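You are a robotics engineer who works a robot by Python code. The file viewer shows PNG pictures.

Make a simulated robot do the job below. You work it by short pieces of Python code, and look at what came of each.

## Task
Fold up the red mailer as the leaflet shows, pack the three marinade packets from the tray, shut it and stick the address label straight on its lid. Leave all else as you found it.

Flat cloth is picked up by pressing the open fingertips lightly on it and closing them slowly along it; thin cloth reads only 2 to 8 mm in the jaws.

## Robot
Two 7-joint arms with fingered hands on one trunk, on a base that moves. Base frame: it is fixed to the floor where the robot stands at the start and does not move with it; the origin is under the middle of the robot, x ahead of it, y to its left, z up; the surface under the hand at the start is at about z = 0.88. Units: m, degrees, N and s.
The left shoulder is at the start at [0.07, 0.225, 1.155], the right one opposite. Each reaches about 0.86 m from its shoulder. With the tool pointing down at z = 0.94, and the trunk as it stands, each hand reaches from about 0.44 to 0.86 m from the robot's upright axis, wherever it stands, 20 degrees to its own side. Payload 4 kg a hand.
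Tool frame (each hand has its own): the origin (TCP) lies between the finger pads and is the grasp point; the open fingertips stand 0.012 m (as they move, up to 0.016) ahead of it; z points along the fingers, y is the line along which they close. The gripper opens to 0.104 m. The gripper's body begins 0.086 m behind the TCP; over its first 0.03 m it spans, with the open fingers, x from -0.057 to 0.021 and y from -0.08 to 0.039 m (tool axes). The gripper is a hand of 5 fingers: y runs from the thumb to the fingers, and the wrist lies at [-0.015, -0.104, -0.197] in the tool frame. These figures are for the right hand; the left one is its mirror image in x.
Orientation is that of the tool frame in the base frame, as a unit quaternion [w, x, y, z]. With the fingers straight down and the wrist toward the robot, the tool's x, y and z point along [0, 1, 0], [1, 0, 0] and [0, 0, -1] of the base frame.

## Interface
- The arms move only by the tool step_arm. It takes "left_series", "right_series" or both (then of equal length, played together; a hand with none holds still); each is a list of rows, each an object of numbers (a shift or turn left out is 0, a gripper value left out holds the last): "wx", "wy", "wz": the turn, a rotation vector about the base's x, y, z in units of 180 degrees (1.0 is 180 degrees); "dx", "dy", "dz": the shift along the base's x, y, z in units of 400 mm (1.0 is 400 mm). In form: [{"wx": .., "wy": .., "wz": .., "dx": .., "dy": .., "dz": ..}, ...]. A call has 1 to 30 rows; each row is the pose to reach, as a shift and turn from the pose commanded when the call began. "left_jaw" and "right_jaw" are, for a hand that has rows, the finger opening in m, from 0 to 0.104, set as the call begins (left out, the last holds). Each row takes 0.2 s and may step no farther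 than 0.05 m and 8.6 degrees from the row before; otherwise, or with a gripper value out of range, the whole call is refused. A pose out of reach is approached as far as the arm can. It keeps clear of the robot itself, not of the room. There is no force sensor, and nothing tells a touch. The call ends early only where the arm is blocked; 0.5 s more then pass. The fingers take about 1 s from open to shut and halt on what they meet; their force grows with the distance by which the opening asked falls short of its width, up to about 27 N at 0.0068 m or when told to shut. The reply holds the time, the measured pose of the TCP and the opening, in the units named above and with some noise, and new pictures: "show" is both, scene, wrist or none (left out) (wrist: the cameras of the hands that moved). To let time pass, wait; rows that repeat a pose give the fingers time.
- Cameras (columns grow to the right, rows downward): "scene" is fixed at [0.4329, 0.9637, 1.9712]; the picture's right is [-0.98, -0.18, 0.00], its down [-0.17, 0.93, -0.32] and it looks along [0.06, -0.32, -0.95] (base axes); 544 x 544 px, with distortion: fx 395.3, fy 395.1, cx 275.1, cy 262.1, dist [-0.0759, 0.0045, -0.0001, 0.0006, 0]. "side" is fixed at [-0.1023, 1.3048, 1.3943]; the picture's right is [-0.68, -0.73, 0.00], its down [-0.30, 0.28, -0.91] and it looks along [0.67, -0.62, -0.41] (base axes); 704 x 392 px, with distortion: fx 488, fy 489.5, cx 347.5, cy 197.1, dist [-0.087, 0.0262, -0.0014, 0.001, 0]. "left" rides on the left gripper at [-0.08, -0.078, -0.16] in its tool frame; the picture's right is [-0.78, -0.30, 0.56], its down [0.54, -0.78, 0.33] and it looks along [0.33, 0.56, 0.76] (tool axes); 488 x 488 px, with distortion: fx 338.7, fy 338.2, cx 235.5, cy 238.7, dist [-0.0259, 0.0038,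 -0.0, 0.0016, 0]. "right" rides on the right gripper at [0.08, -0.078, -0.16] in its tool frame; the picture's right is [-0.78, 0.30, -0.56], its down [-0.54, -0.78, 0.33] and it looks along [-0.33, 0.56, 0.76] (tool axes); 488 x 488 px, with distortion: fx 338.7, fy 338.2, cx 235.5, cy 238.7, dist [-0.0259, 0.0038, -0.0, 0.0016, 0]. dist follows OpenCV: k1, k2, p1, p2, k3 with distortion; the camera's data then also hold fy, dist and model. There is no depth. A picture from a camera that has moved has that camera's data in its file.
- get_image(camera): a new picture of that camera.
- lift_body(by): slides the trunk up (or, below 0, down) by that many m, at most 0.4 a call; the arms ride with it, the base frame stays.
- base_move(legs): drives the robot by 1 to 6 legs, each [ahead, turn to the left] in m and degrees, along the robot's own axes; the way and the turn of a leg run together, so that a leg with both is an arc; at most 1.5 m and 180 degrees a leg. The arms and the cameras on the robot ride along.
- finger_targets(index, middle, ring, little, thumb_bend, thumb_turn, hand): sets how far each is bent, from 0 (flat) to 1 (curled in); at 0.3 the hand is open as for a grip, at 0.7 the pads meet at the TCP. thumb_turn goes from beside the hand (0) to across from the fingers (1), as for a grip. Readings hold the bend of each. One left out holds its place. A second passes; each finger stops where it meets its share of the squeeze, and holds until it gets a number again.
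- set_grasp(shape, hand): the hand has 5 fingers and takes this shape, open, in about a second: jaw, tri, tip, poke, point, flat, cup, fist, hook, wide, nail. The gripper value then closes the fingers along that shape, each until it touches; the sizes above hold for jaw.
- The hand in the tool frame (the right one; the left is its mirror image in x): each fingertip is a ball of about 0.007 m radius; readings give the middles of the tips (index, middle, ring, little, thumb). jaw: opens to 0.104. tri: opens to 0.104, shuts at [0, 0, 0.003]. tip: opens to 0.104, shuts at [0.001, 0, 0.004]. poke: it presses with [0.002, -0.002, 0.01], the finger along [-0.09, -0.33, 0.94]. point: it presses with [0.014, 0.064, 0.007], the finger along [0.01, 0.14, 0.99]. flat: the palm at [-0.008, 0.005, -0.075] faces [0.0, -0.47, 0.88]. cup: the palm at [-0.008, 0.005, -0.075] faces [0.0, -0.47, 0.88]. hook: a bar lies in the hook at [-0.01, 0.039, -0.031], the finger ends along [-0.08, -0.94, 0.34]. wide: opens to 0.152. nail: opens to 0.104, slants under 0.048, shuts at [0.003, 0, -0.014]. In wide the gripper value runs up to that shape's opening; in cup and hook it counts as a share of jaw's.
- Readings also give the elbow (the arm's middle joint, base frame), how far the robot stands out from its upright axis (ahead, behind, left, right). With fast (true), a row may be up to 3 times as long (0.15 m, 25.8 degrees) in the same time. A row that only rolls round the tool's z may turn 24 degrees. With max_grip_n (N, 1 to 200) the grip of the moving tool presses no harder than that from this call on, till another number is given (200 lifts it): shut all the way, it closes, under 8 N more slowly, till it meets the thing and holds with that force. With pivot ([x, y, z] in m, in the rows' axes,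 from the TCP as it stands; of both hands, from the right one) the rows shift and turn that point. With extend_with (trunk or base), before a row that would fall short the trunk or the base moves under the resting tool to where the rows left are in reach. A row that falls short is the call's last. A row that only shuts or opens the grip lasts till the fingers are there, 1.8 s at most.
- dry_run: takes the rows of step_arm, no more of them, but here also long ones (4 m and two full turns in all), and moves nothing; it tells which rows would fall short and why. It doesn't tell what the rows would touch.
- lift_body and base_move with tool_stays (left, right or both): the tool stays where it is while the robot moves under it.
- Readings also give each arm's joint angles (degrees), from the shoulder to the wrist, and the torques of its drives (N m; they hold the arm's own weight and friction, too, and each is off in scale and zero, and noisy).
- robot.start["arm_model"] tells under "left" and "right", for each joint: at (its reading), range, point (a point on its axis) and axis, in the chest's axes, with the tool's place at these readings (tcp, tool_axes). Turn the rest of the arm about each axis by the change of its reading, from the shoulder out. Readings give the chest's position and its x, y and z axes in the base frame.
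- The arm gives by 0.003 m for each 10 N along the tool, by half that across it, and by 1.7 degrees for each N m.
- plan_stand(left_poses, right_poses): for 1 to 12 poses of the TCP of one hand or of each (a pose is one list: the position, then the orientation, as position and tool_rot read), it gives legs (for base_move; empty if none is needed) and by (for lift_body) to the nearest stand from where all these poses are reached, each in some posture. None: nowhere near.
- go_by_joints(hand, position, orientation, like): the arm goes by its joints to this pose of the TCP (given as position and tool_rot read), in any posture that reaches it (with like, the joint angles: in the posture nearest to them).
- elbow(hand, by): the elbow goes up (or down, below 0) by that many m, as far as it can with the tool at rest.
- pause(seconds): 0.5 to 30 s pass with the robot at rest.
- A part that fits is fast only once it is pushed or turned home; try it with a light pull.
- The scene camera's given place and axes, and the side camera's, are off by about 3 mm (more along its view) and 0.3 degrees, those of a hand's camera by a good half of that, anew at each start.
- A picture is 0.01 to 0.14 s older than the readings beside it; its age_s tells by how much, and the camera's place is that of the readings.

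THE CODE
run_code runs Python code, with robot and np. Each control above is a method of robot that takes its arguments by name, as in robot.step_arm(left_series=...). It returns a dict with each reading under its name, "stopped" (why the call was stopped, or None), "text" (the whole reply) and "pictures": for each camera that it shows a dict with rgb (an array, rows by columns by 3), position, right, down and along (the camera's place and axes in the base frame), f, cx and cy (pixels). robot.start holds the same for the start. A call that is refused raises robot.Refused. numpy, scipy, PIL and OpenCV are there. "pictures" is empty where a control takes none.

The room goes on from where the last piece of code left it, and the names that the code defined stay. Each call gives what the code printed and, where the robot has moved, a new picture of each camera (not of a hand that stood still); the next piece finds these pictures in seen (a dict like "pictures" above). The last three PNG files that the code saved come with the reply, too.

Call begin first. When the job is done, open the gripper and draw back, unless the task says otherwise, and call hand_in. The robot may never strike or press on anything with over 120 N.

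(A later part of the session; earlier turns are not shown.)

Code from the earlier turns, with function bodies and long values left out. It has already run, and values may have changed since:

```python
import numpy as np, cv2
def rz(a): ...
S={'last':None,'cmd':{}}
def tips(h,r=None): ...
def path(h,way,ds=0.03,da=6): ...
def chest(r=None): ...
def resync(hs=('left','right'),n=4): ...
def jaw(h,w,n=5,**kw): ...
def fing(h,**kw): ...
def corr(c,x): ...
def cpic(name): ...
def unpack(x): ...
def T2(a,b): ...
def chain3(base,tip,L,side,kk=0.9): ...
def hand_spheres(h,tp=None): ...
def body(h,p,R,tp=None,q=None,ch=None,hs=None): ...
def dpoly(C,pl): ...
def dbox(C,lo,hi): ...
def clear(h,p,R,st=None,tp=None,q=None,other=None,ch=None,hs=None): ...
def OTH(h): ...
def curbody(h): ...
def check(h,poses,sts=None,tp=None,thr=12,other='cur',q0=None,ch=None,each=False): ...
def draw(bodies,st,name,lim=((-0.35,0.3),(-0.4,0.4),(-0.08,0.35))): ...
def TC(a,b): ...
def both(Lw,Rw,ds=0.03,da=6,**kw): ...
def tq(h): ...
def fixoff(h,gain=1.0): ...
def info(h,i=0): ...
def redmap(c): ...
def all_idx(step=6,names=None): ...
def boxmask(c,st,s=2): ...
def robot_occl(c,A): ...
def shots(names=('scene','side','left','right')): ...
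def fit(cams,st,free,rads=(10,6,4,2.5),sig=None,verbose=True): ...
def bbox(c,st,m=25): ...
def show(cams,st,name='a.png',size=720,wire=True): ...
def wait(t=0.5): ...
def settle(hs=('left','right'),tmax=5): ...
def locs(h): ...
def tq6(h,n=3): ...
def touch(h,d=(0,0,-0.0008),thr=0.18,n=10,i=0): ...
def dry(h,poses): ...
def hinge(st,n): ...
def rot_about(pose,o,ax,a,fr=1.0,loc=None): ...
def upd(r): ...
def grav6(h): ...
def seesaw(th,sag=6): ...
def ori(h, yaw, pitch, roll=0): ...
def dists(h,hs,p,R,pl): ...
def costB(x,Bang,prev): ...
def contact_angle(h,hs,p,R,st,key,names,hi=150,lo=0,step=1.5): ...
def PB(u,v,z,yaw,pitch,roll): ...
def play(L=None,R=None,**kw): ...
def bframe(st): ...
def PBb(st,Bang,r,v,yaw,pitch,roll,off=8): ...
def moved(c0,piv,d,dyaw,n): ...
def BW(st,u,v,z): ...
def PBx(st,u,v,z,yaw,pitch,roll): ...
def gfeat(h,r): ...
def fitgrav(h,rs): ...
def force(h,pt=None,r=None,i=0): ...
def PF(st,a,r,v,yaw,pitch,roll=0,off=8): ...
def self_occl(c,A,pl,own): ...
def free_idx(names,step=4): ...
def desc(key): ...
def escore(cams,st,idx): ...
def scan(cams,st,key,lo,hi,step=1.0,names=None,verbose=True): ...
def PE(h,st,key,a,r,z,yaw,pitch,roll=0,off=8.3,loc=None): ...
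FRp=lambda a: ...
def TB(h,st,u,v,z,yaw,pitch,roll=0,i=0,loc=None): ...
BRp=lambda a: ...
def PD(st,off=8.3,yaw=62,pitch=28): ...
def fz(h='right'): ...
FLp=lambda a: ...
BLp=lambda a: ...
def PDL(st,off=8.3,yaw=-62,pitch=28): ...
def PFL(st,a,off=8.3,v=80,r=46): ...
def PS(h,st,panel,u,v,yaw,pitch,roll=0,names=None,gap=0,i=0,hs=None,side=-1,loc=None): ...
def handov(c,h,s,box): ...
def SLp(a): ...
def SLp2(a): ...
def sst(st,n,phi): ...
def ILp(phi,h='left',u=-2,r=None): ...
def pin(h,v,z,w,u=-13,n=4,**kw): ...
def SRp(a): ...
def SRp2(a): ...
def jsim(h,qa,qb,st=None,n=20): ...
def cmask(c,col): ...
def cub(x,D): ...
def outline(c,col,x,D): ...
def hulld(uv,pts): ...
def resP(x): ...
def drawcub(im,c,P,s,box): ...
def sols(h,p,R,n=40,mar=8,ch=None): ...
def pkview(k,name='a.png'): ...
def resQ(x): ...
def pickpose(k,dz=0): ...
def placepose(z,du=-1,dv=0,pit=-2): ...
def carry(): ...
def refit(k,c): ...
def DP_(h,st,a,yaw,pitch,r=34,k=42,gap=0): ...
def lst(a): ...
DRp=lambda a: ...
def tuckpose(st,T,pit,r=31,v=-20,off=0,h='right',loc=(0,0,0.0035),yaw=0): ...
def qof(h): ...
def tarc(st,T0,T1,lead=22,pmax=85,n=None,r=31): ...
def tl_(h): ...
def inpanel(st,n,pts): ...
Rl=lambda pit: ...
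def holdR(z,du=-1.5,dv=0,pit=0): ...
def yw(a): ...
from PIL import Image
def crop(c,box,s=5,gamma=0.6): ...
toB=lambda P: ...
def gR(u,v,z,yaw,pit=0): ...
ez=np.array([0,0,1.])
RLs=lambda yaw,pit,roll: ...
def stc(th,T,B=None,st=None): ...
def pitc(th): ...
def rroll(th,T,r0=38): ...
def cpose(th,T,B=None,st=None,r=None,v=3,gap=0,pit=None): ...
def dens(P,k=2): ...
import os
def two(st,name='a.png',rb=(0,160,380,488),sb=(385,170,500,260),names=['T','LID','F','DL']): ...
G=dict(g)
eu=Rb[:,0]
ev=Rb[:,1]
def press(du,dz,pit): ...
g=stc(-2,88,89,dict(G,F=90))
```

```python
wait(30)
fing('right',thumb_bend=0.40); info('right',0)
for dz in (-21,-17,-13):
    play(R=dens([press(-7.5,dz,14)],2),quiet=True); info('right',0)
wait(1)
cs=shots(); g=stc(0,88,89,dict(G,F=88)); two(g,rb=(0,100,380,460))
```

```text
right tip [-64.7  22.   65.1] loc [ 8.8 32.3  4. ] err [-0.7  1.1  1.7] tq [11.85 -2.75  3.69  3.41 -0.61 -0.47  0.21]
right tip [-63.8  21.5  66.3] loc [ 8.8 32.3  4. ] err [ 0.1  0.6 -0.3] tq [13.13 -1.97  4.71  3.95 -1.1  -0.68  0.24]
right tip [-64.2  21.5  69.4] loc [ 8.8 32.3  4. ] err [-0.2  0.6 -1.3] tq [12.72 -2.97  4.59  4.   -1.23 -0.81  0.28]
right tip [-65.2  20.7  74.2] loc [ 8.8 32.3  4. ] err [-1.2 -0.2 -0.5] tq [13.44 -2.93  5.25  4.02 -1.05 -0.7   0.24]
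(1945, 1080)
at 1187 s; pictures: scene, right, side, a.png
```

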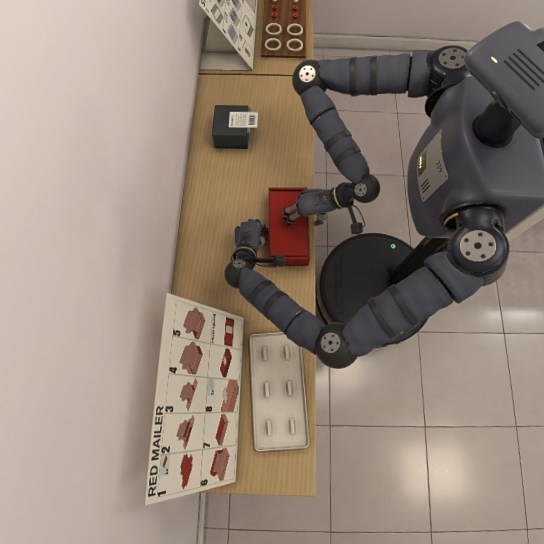

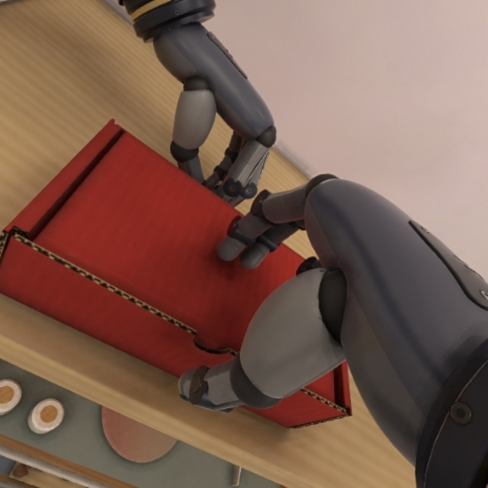

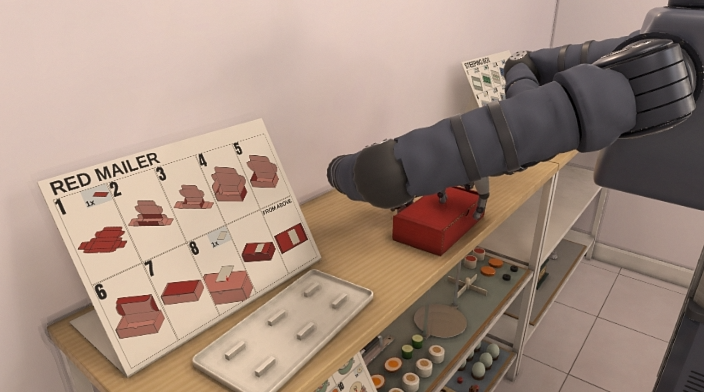

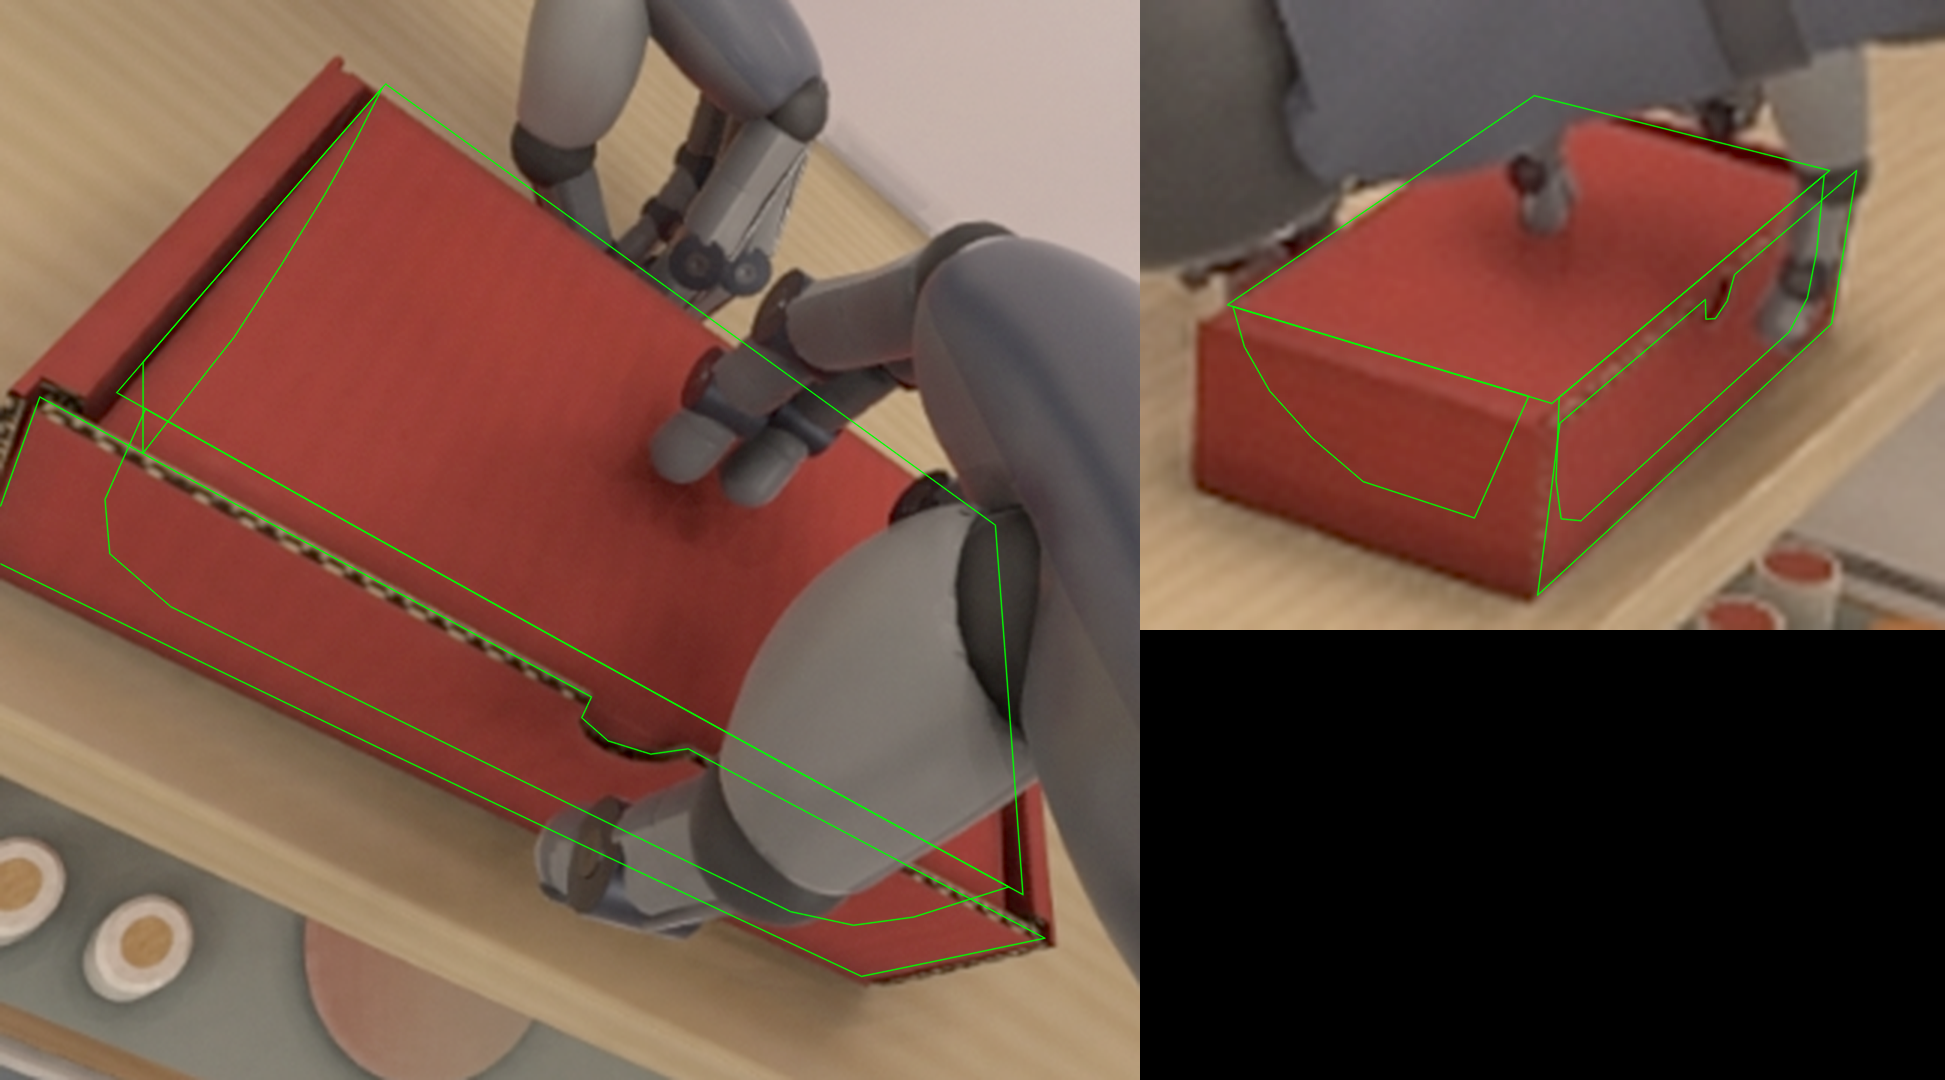

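```python
ST=stc(-2,88,89,dict(G,F=89)); 
c0=S['cmd']['right']; aR=path('right',[(c0[0]+0.03*ez-0.003*eu,c0[1]),(c0[0]+0.075*ez+0.03*eu-0.02*ev,rz(ST['yaw'])@ori('right',5,8))],0.02,5)
_=check('right',aR,ST,thr=20); play(R=aR)
c0=S['cmd']['left']; aL=path('left',[(c0[0]+0.012*eu+0.002*ez,c0[1]),(c0[0]+0.014*eu+0.05*ez,RLs(-90,16,12)),(c0[0]+0.0*eu+0.085*ez+0.04*ev,RLs(-85,12,4)),(c0[0]-0.06*eu+0.11*ez+0.14*ev,RLs(-70,10,0))],0.025,5)
_=check('left',aL,ST,thr=50); dry('left',aL)
```

```text
right ik 0.0 q [  89   21 -104  130   36  -92  106] {'F': (18.7, 'tT', 0)}
right p [-65.8  -6.8 147. ] err [-0.6  1.2  1.4] ang [-0.1 -0.2  0. ] w 0.0644 q [  89   21 -103  131   37  -92  106]
left ik 0.0 q [  91   71 -107  121  104  -32  -31] {'table': (10.7, 'rT', 0), 'base': (24.0, 'iT', 0), 'B': (14.2, 'iT', 0), 'LID': (16.5, 'i3', 1), 'BL': (45.8, 't1', 0), 'SL': (45.6, 't1', 0), 'PL': (43.7, 't1', 0), 'IL': (43.7, 't1', 0), 'DL': (40.8, 't1', 0)}
dry: every row is in reach
left fingertips at the last pose, as now bent (base frame): [[0.451, 0.637, 1.01], [0.465, 0.646, 1.011], [0.48, 0.654, 1.014], [0.493, 0.662, 1.026], [0.456, 0.644, 1.013]]
at 1189 s; pictures: scene, right, side
```

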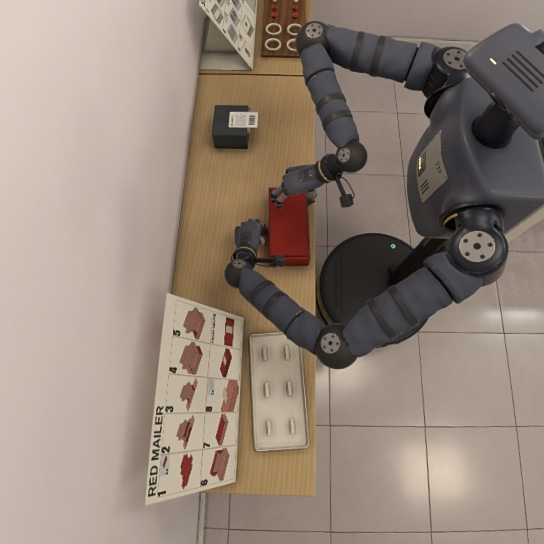

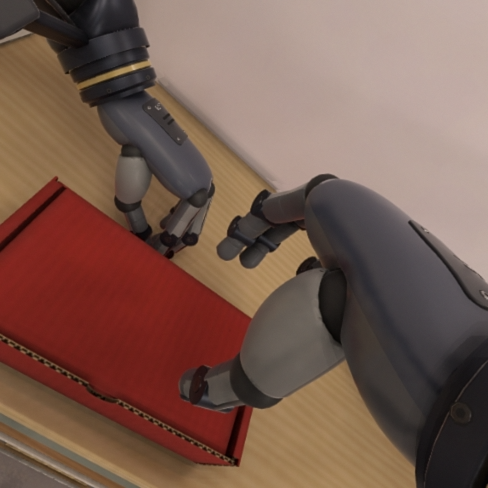

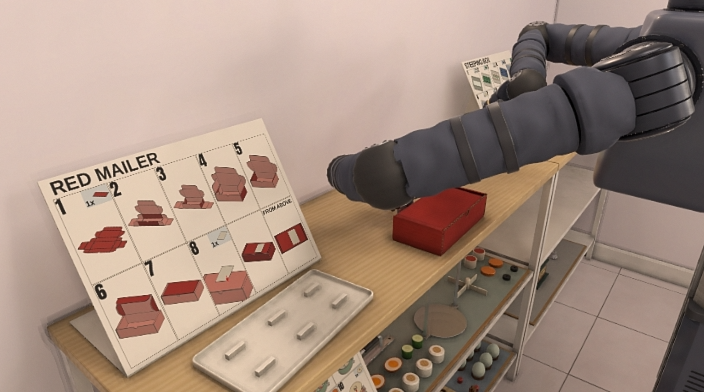

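```python
play(L=aL); wait(3)
cs=shots(); ST1=fit(cs,ST,['u','v','yaw','B','F'],rads=(4,3,2)); show(cs,ST1)
A=crop(cs['side'],(190,190,330,320),7,0.9); B_=crop(cs['scene'],(200,90,275,160),10,0.8)
im=Image.new('RGB',(A.width+B_.width,max(A.height,B_.height))); im.paste(A,(0,0)); im.paste(B_,(A.width,0)); im.save('b.png')
```

```text
left p [-56.4 170.6 131.8] err [-1.1  0.7 -1.5] ang [-0.1 -0.3  0.2] w 0.0 q [  92   71 -109  122  104  -32  -31]
fit [(88, 1.65), (215, 0.86), (155, 0.97), (120, 1.7)] u=-63.1(0.3) v=10.2(0.3) yaw=2.0(0.2) B=89.8(0.4) F=87.6(1.0)
at 1195 s; pictures: scene, left, side, a.png, b.png
```

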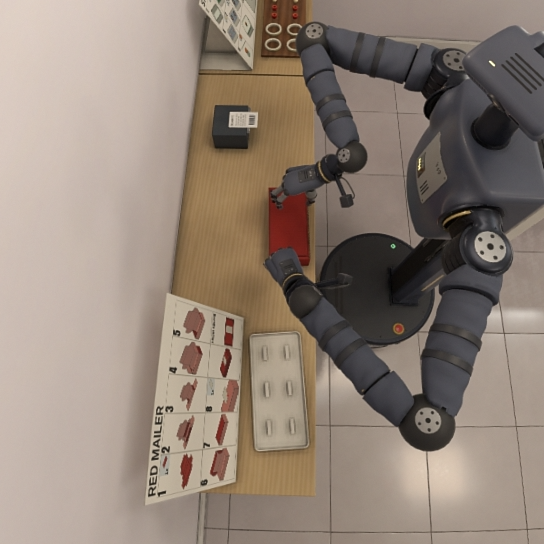

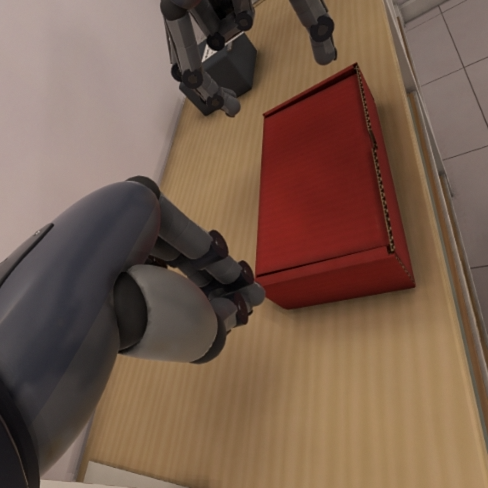

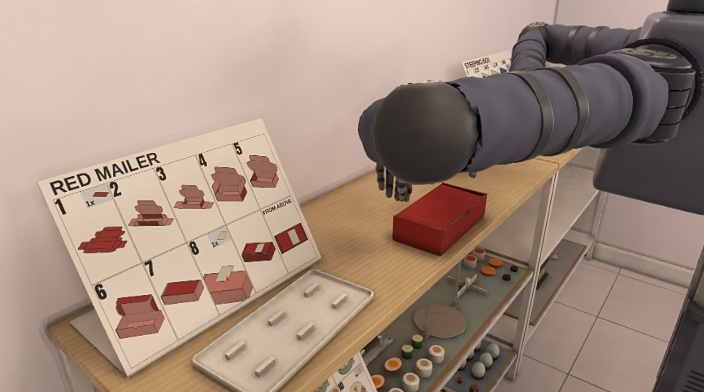

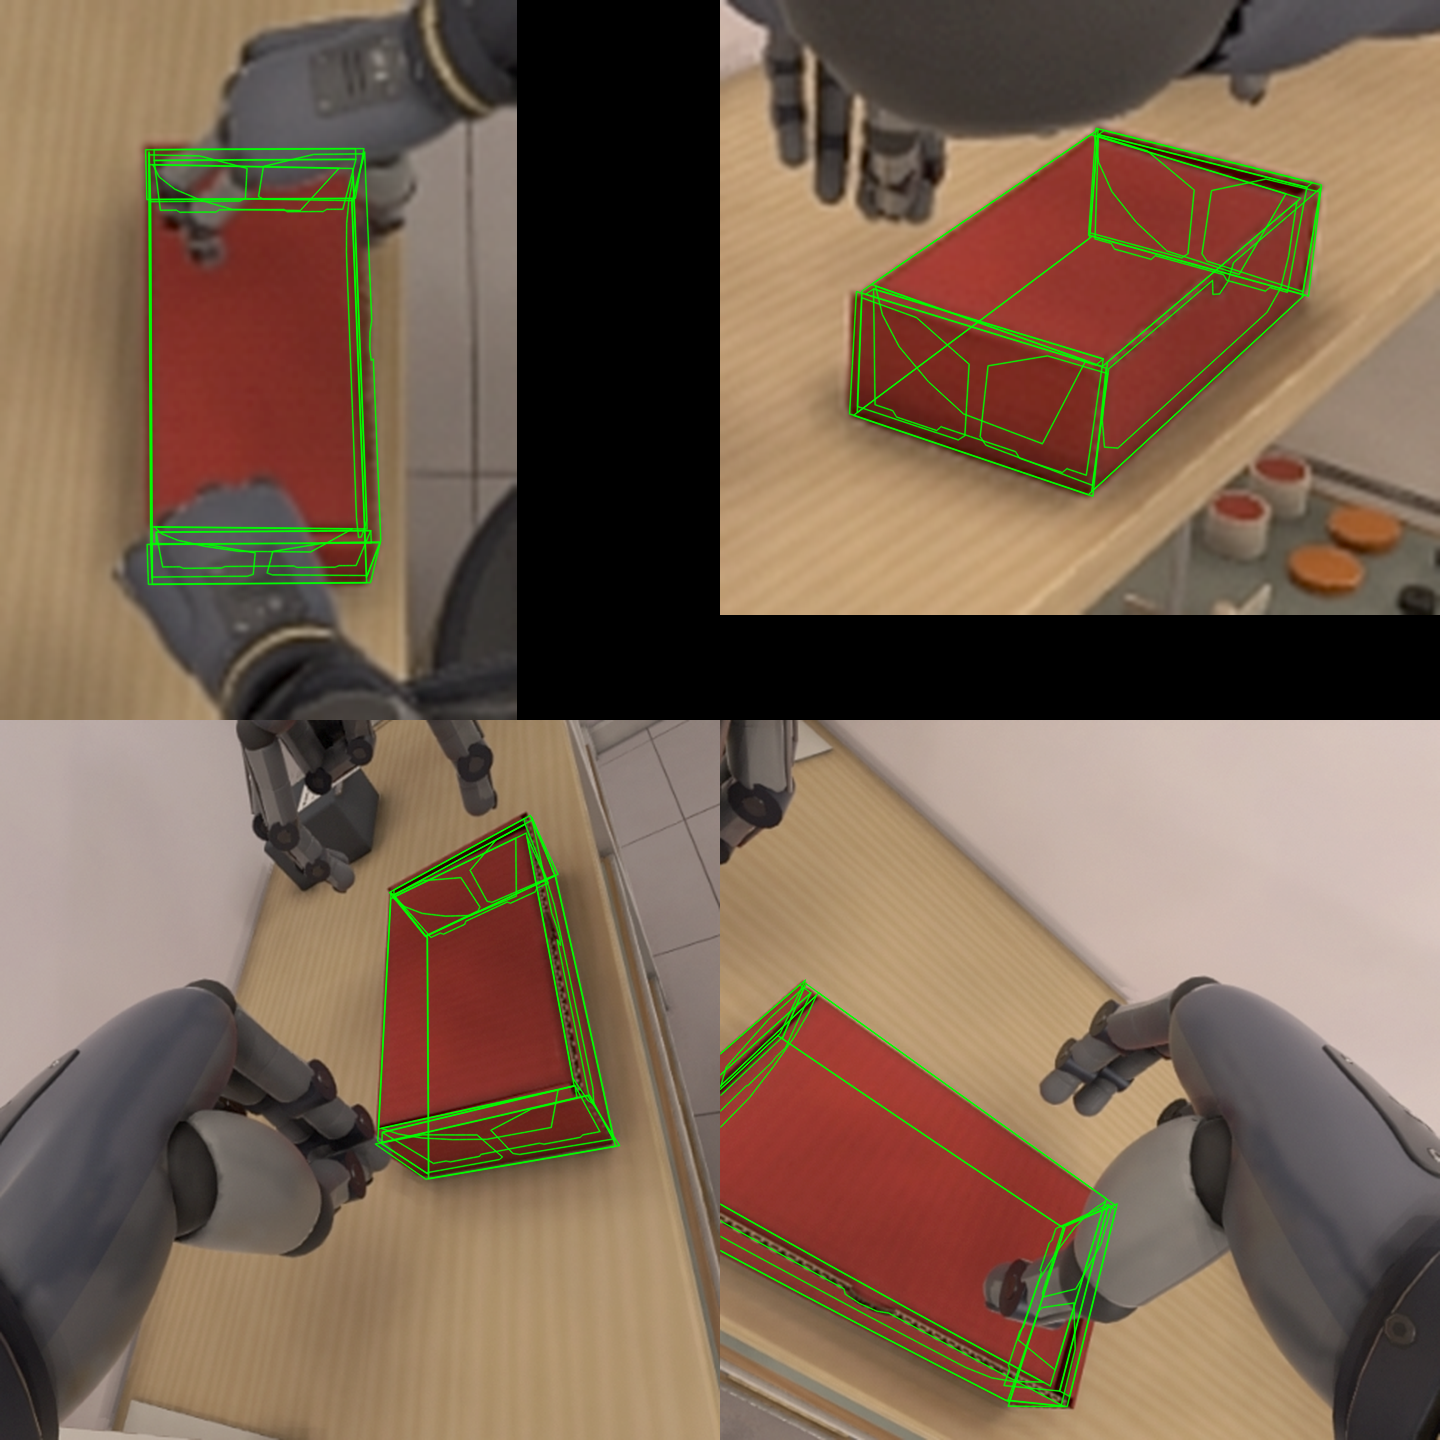

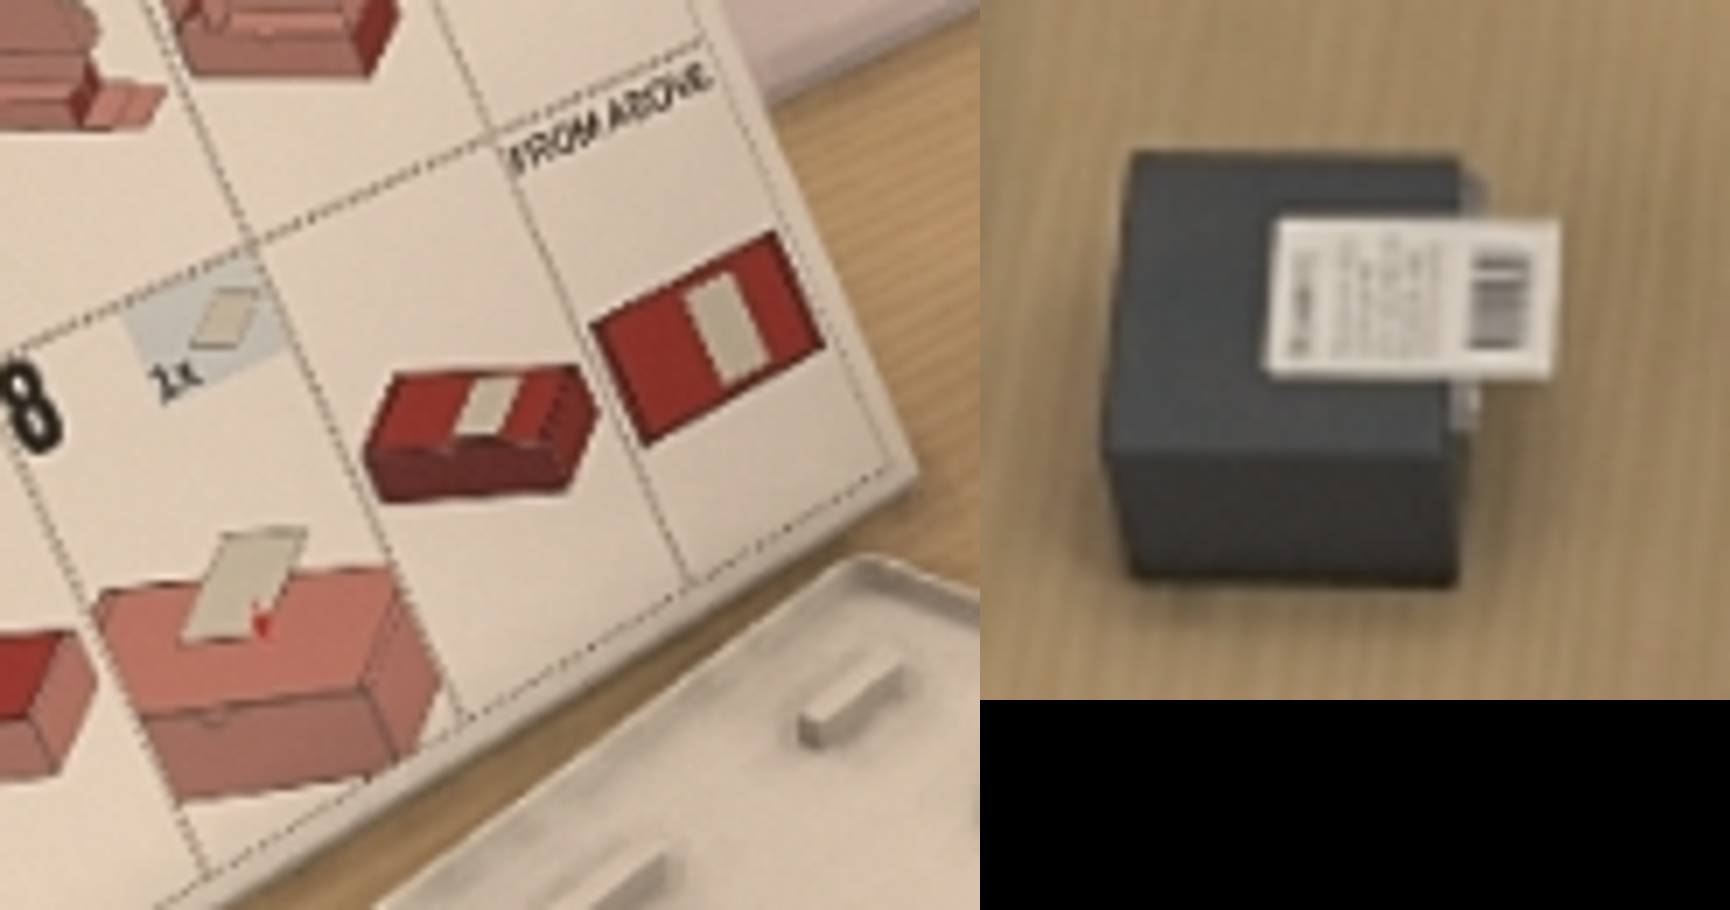

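```python
import cv2
src=np.float32([[592,325],[775,232],[825,345],[648,445]]); dst=np.float32([[-115,58],[115,58],[115,-58],[-115,-58]])
H=cv2.getPerspectiveTransform(src,dst)
print(cv2.perspectiveTransform(np.float32([[[685,287],[732,270],[770,365],[727,388]]]),H).round(1))
print(sorted(os.listdir('pics'))[-5:], len(os.listdir('pics')))
pv=np.array([-0.05,0.36,0.14]); Rv=ori('left',-15,22)
aL=path('left',[(np.array([-0.07,0.26,0.14]),ori('left',-45,16)),(pv,Rv)],0.03,6); _=check('left',aL,ST,thr=70); dry('left',aL)
```

```text
[[[ -6.5  50.6]
  [ 50.3  44.9]
  [ 45.3 -49. ]
  [-10.5 -48.1]]]
['997_side.png', '998_left.json', '998_left.png', '999_right.json', '999_right.png'] 2720
left ik 0.0002 q [ 102  104 -123  130   40  -21   39] {}
dry: every row is in reach
left fingertips at the last pose, as now bent (base frame): [[0.436, 0.826, 1.017], [0.437, 0.843, 1.018], [0.439, 0.86, 1.021], [0.438, 0.875, 1.033], [0.433, 0.834, 1.02]]
at 1195 s; pictures: scene, side
```

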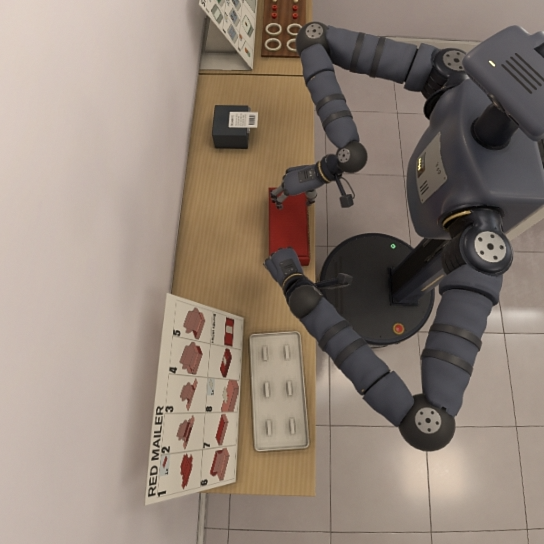

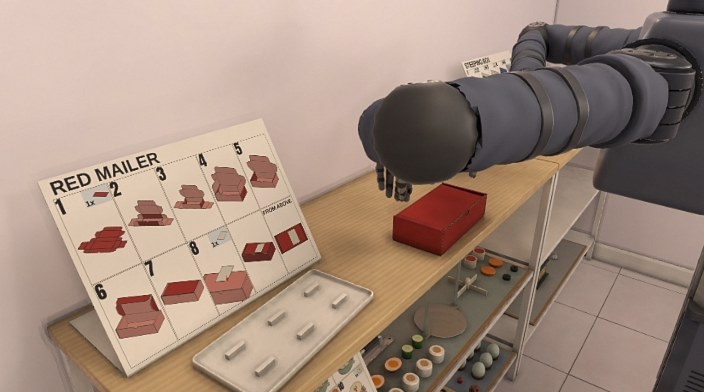

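```python
play(L=aL); wait(0.5); c=cpic('left'); A=crop(c,(0,0,488,488),3,0.9); A.save('a.png')
```

```text
left p [-49.2 358.8 140.3] err [ 0.8 -1.2  0.3] ang [-0.  -0.   0.2] w 0.0 q [  98  104 -118  130   40  -21   41]
at 1199 s; pictures: scene, left, side, a.png
```

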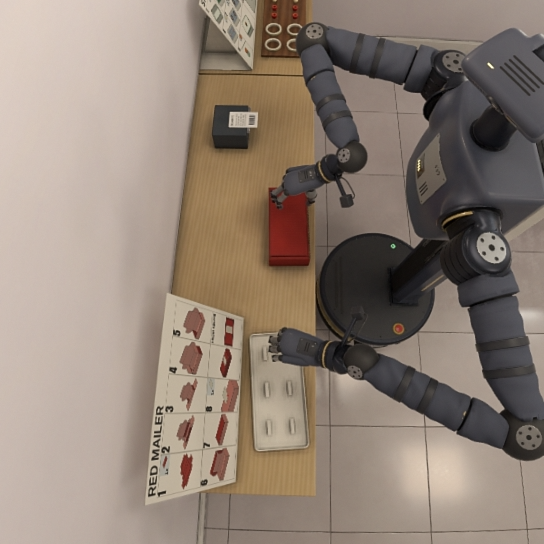

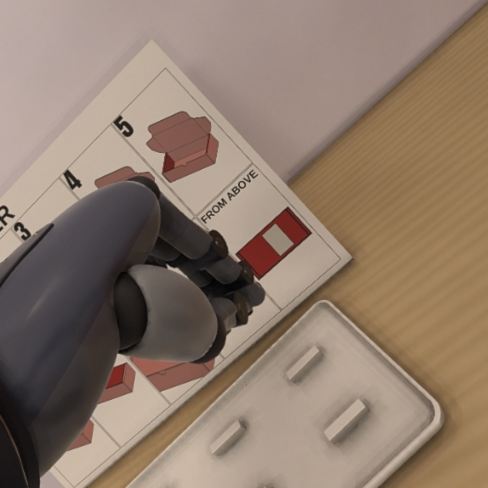

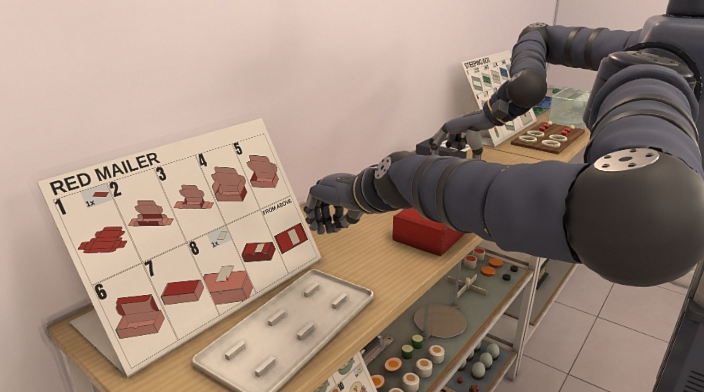

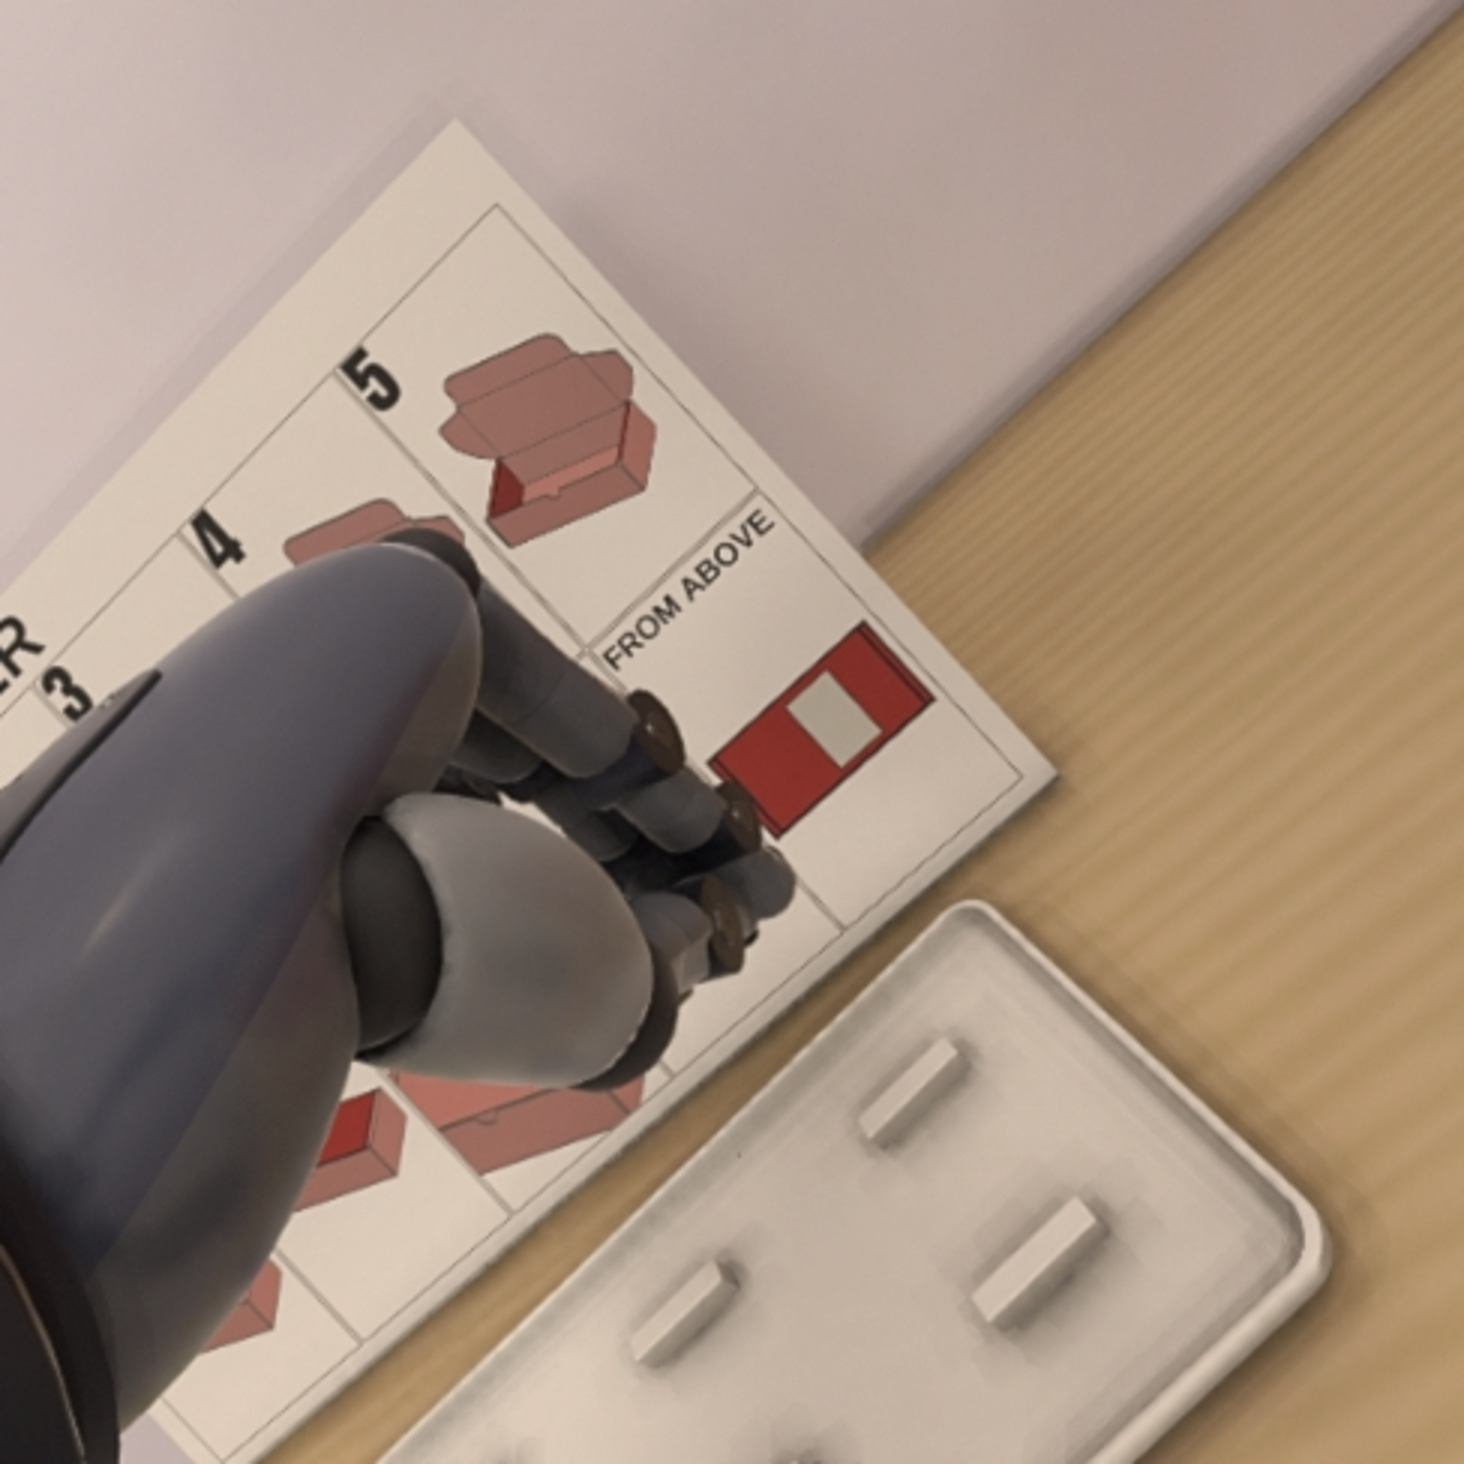

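```python
src=np.float32([[707,762],[865,620],[936,699],[778,839]])/3; dst=np.float32([[-115.5,58],[115.5,58],[115.5,-58],[-115.5,-58]])
H=cv2.getPerspectiveTransform(src,dst)
print(cv2.perspectiveTransform(np.float32([[[786,709],[828,670],[883,731],[841,769]]])/3,H).round(1))
M=np.array([[4,0,600],[0,-4,350],[0,0,1.]])@H
Image.fromarray(cv2.warpPerspective(c['rgb'],M,(1200,700),flags=cv2.INTER_CUBIC)).save('a.png')
```

```text
[[[-12.4  43.3]
  [ 49.9  44.4]
  [ 49.7 -45.6]
  [-12.1 -46.3]]]
at 1199 s; pictures: a.png
```

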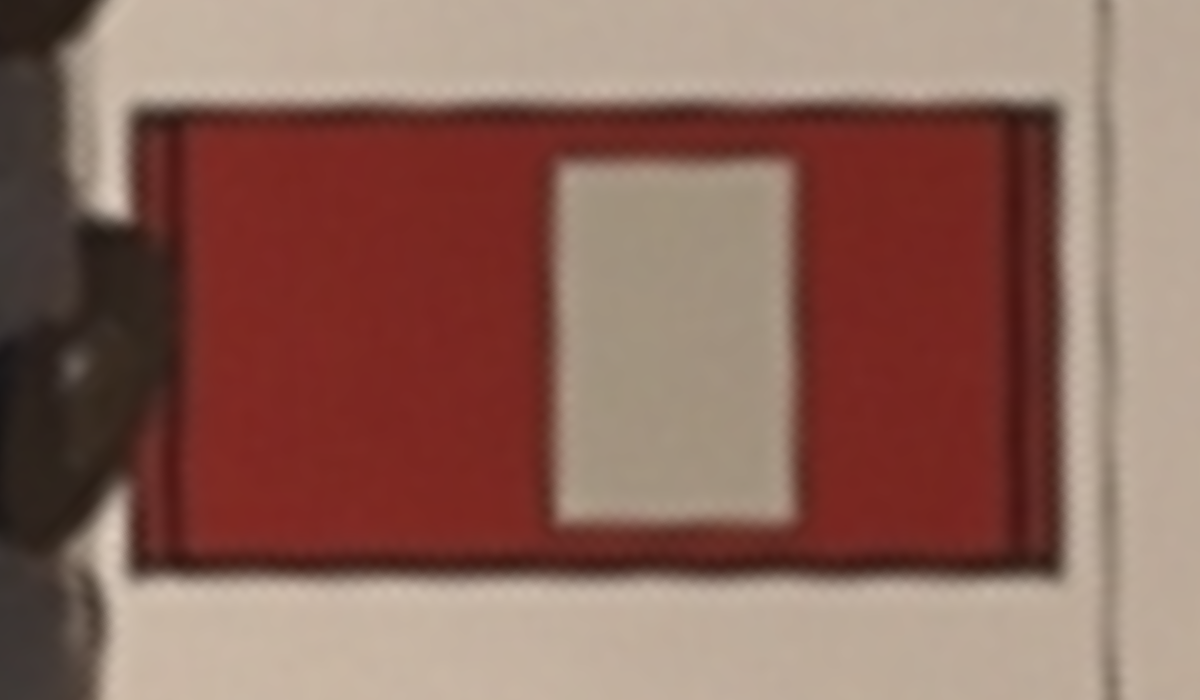

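```python
ST=dict(ST1)
aL=path('left',[(np.array([-0.05,0.27,0.14]),ori('left',-45,16)),(np.array([-0.02,0.22,0.14]),ori('left',-70,12))],0.03,6); _=check('left',aL,ST,thr=70); dry('left',aL); play(L=aL)
r=robot.base_move(legs=[[-0.06,0]]); upd(r); print(r['stopped']); wait(1); resync(n=1); print(chest()[0])
jaw('right',0.04,n=4,max_grip_n=200); print(tl_('right'), S['last']['right_shape'])
aR=path('right',[(np.array([-0.08,-0.16,0.16]),ori('right',5,20)),(np.array([-0.01,-0.40,0.14]),ori('right',0,30))],0.035,6); _=check('right',aR,ST,thr=70); dry('right',aR)
```

```text
left ik 0.0002 q [ 86  73 -98 110 122 -41 -53] {}
dry: every row is in reach
left fingertips at the last pose, as now bent (base frame): [[0.478, 0.692, 1.017], [0.493, 0.7, 1.018], [0.508, 0.708, 1.021], [0.521, 0.715, 1.033], [0.484, 0.698, 1.02]]
left p [-19.2 218.6 140.1] err [ 0.8 -1.4  0.1] ang [-0.  -0.3 -0.2] w 0.0 q [  87   73 -100  110  123  -41  -53]
None
left [-0.0783  0.2192  0.1394] sd [0. 0. 0.]
right [-0.1265 -0.0073  0.1462] sd [0. 0. 0.]
[-0.5504 -0.0041  0.3828]
[[8.8, 27.4, 4.3], [-8.7, 27.0, 3.4], [-0.2, -28.5, 3.2]] tri
right ik 0.0008 q [  93   88 -118  119   -3  -31   94] {'label': (68.8, 'iT', 12)}
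dry: every row is in reach
right fingertips at the last pose, as now bent (base frame): [[0.604, 0.098, 1.03], [0.606, 0.081, 1.03], [0.55, 0.057, 1.064], [0.547, 0.045, 1.069], [0.557, 0.083, 1.003]]
at 1206 s; pictures: scene, right, left, side
```

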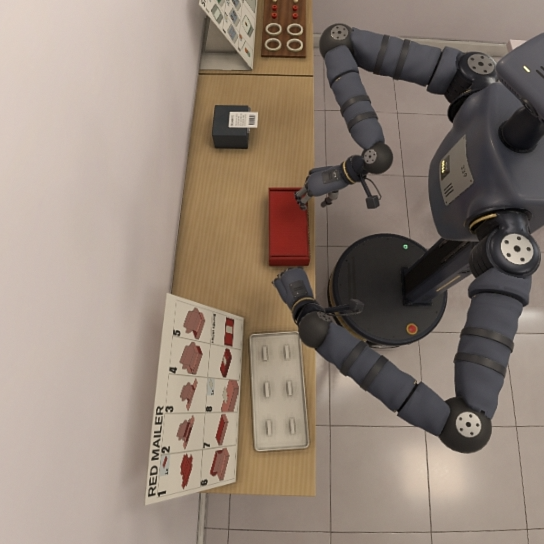

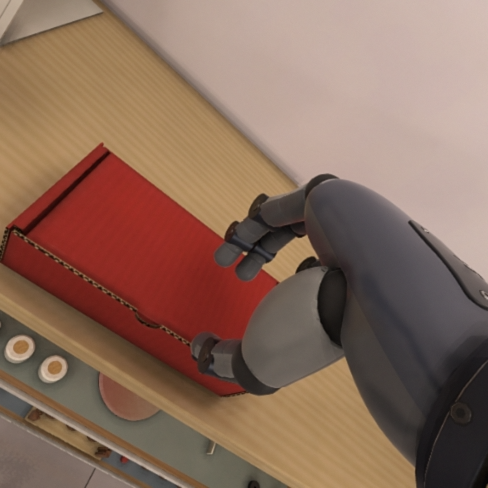

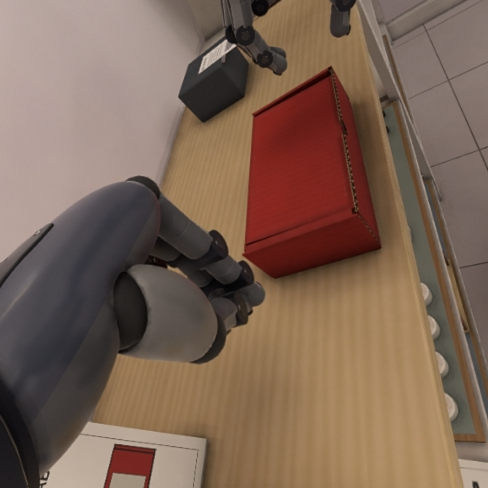

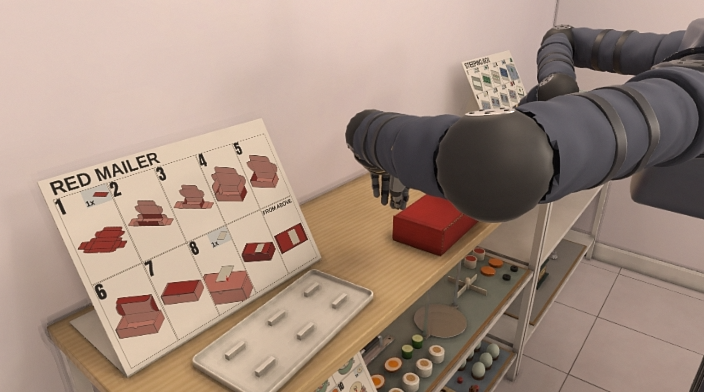

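```python
play(R=aR); wait(0.5); cD1=cpic('right'); crop(cD1,(0,0,488,488),3,0.8).save('a.png')
```

```text
right p [  -8.1 -399.2  138.5] err [ 1.9  0.8 -1.5] ang [ 0.   0.1 -0.1] w 0.0404 q [  85   87 -110  119   -4  -31   94]
at 1210 s; pictures: scene, right, side, a.png
```

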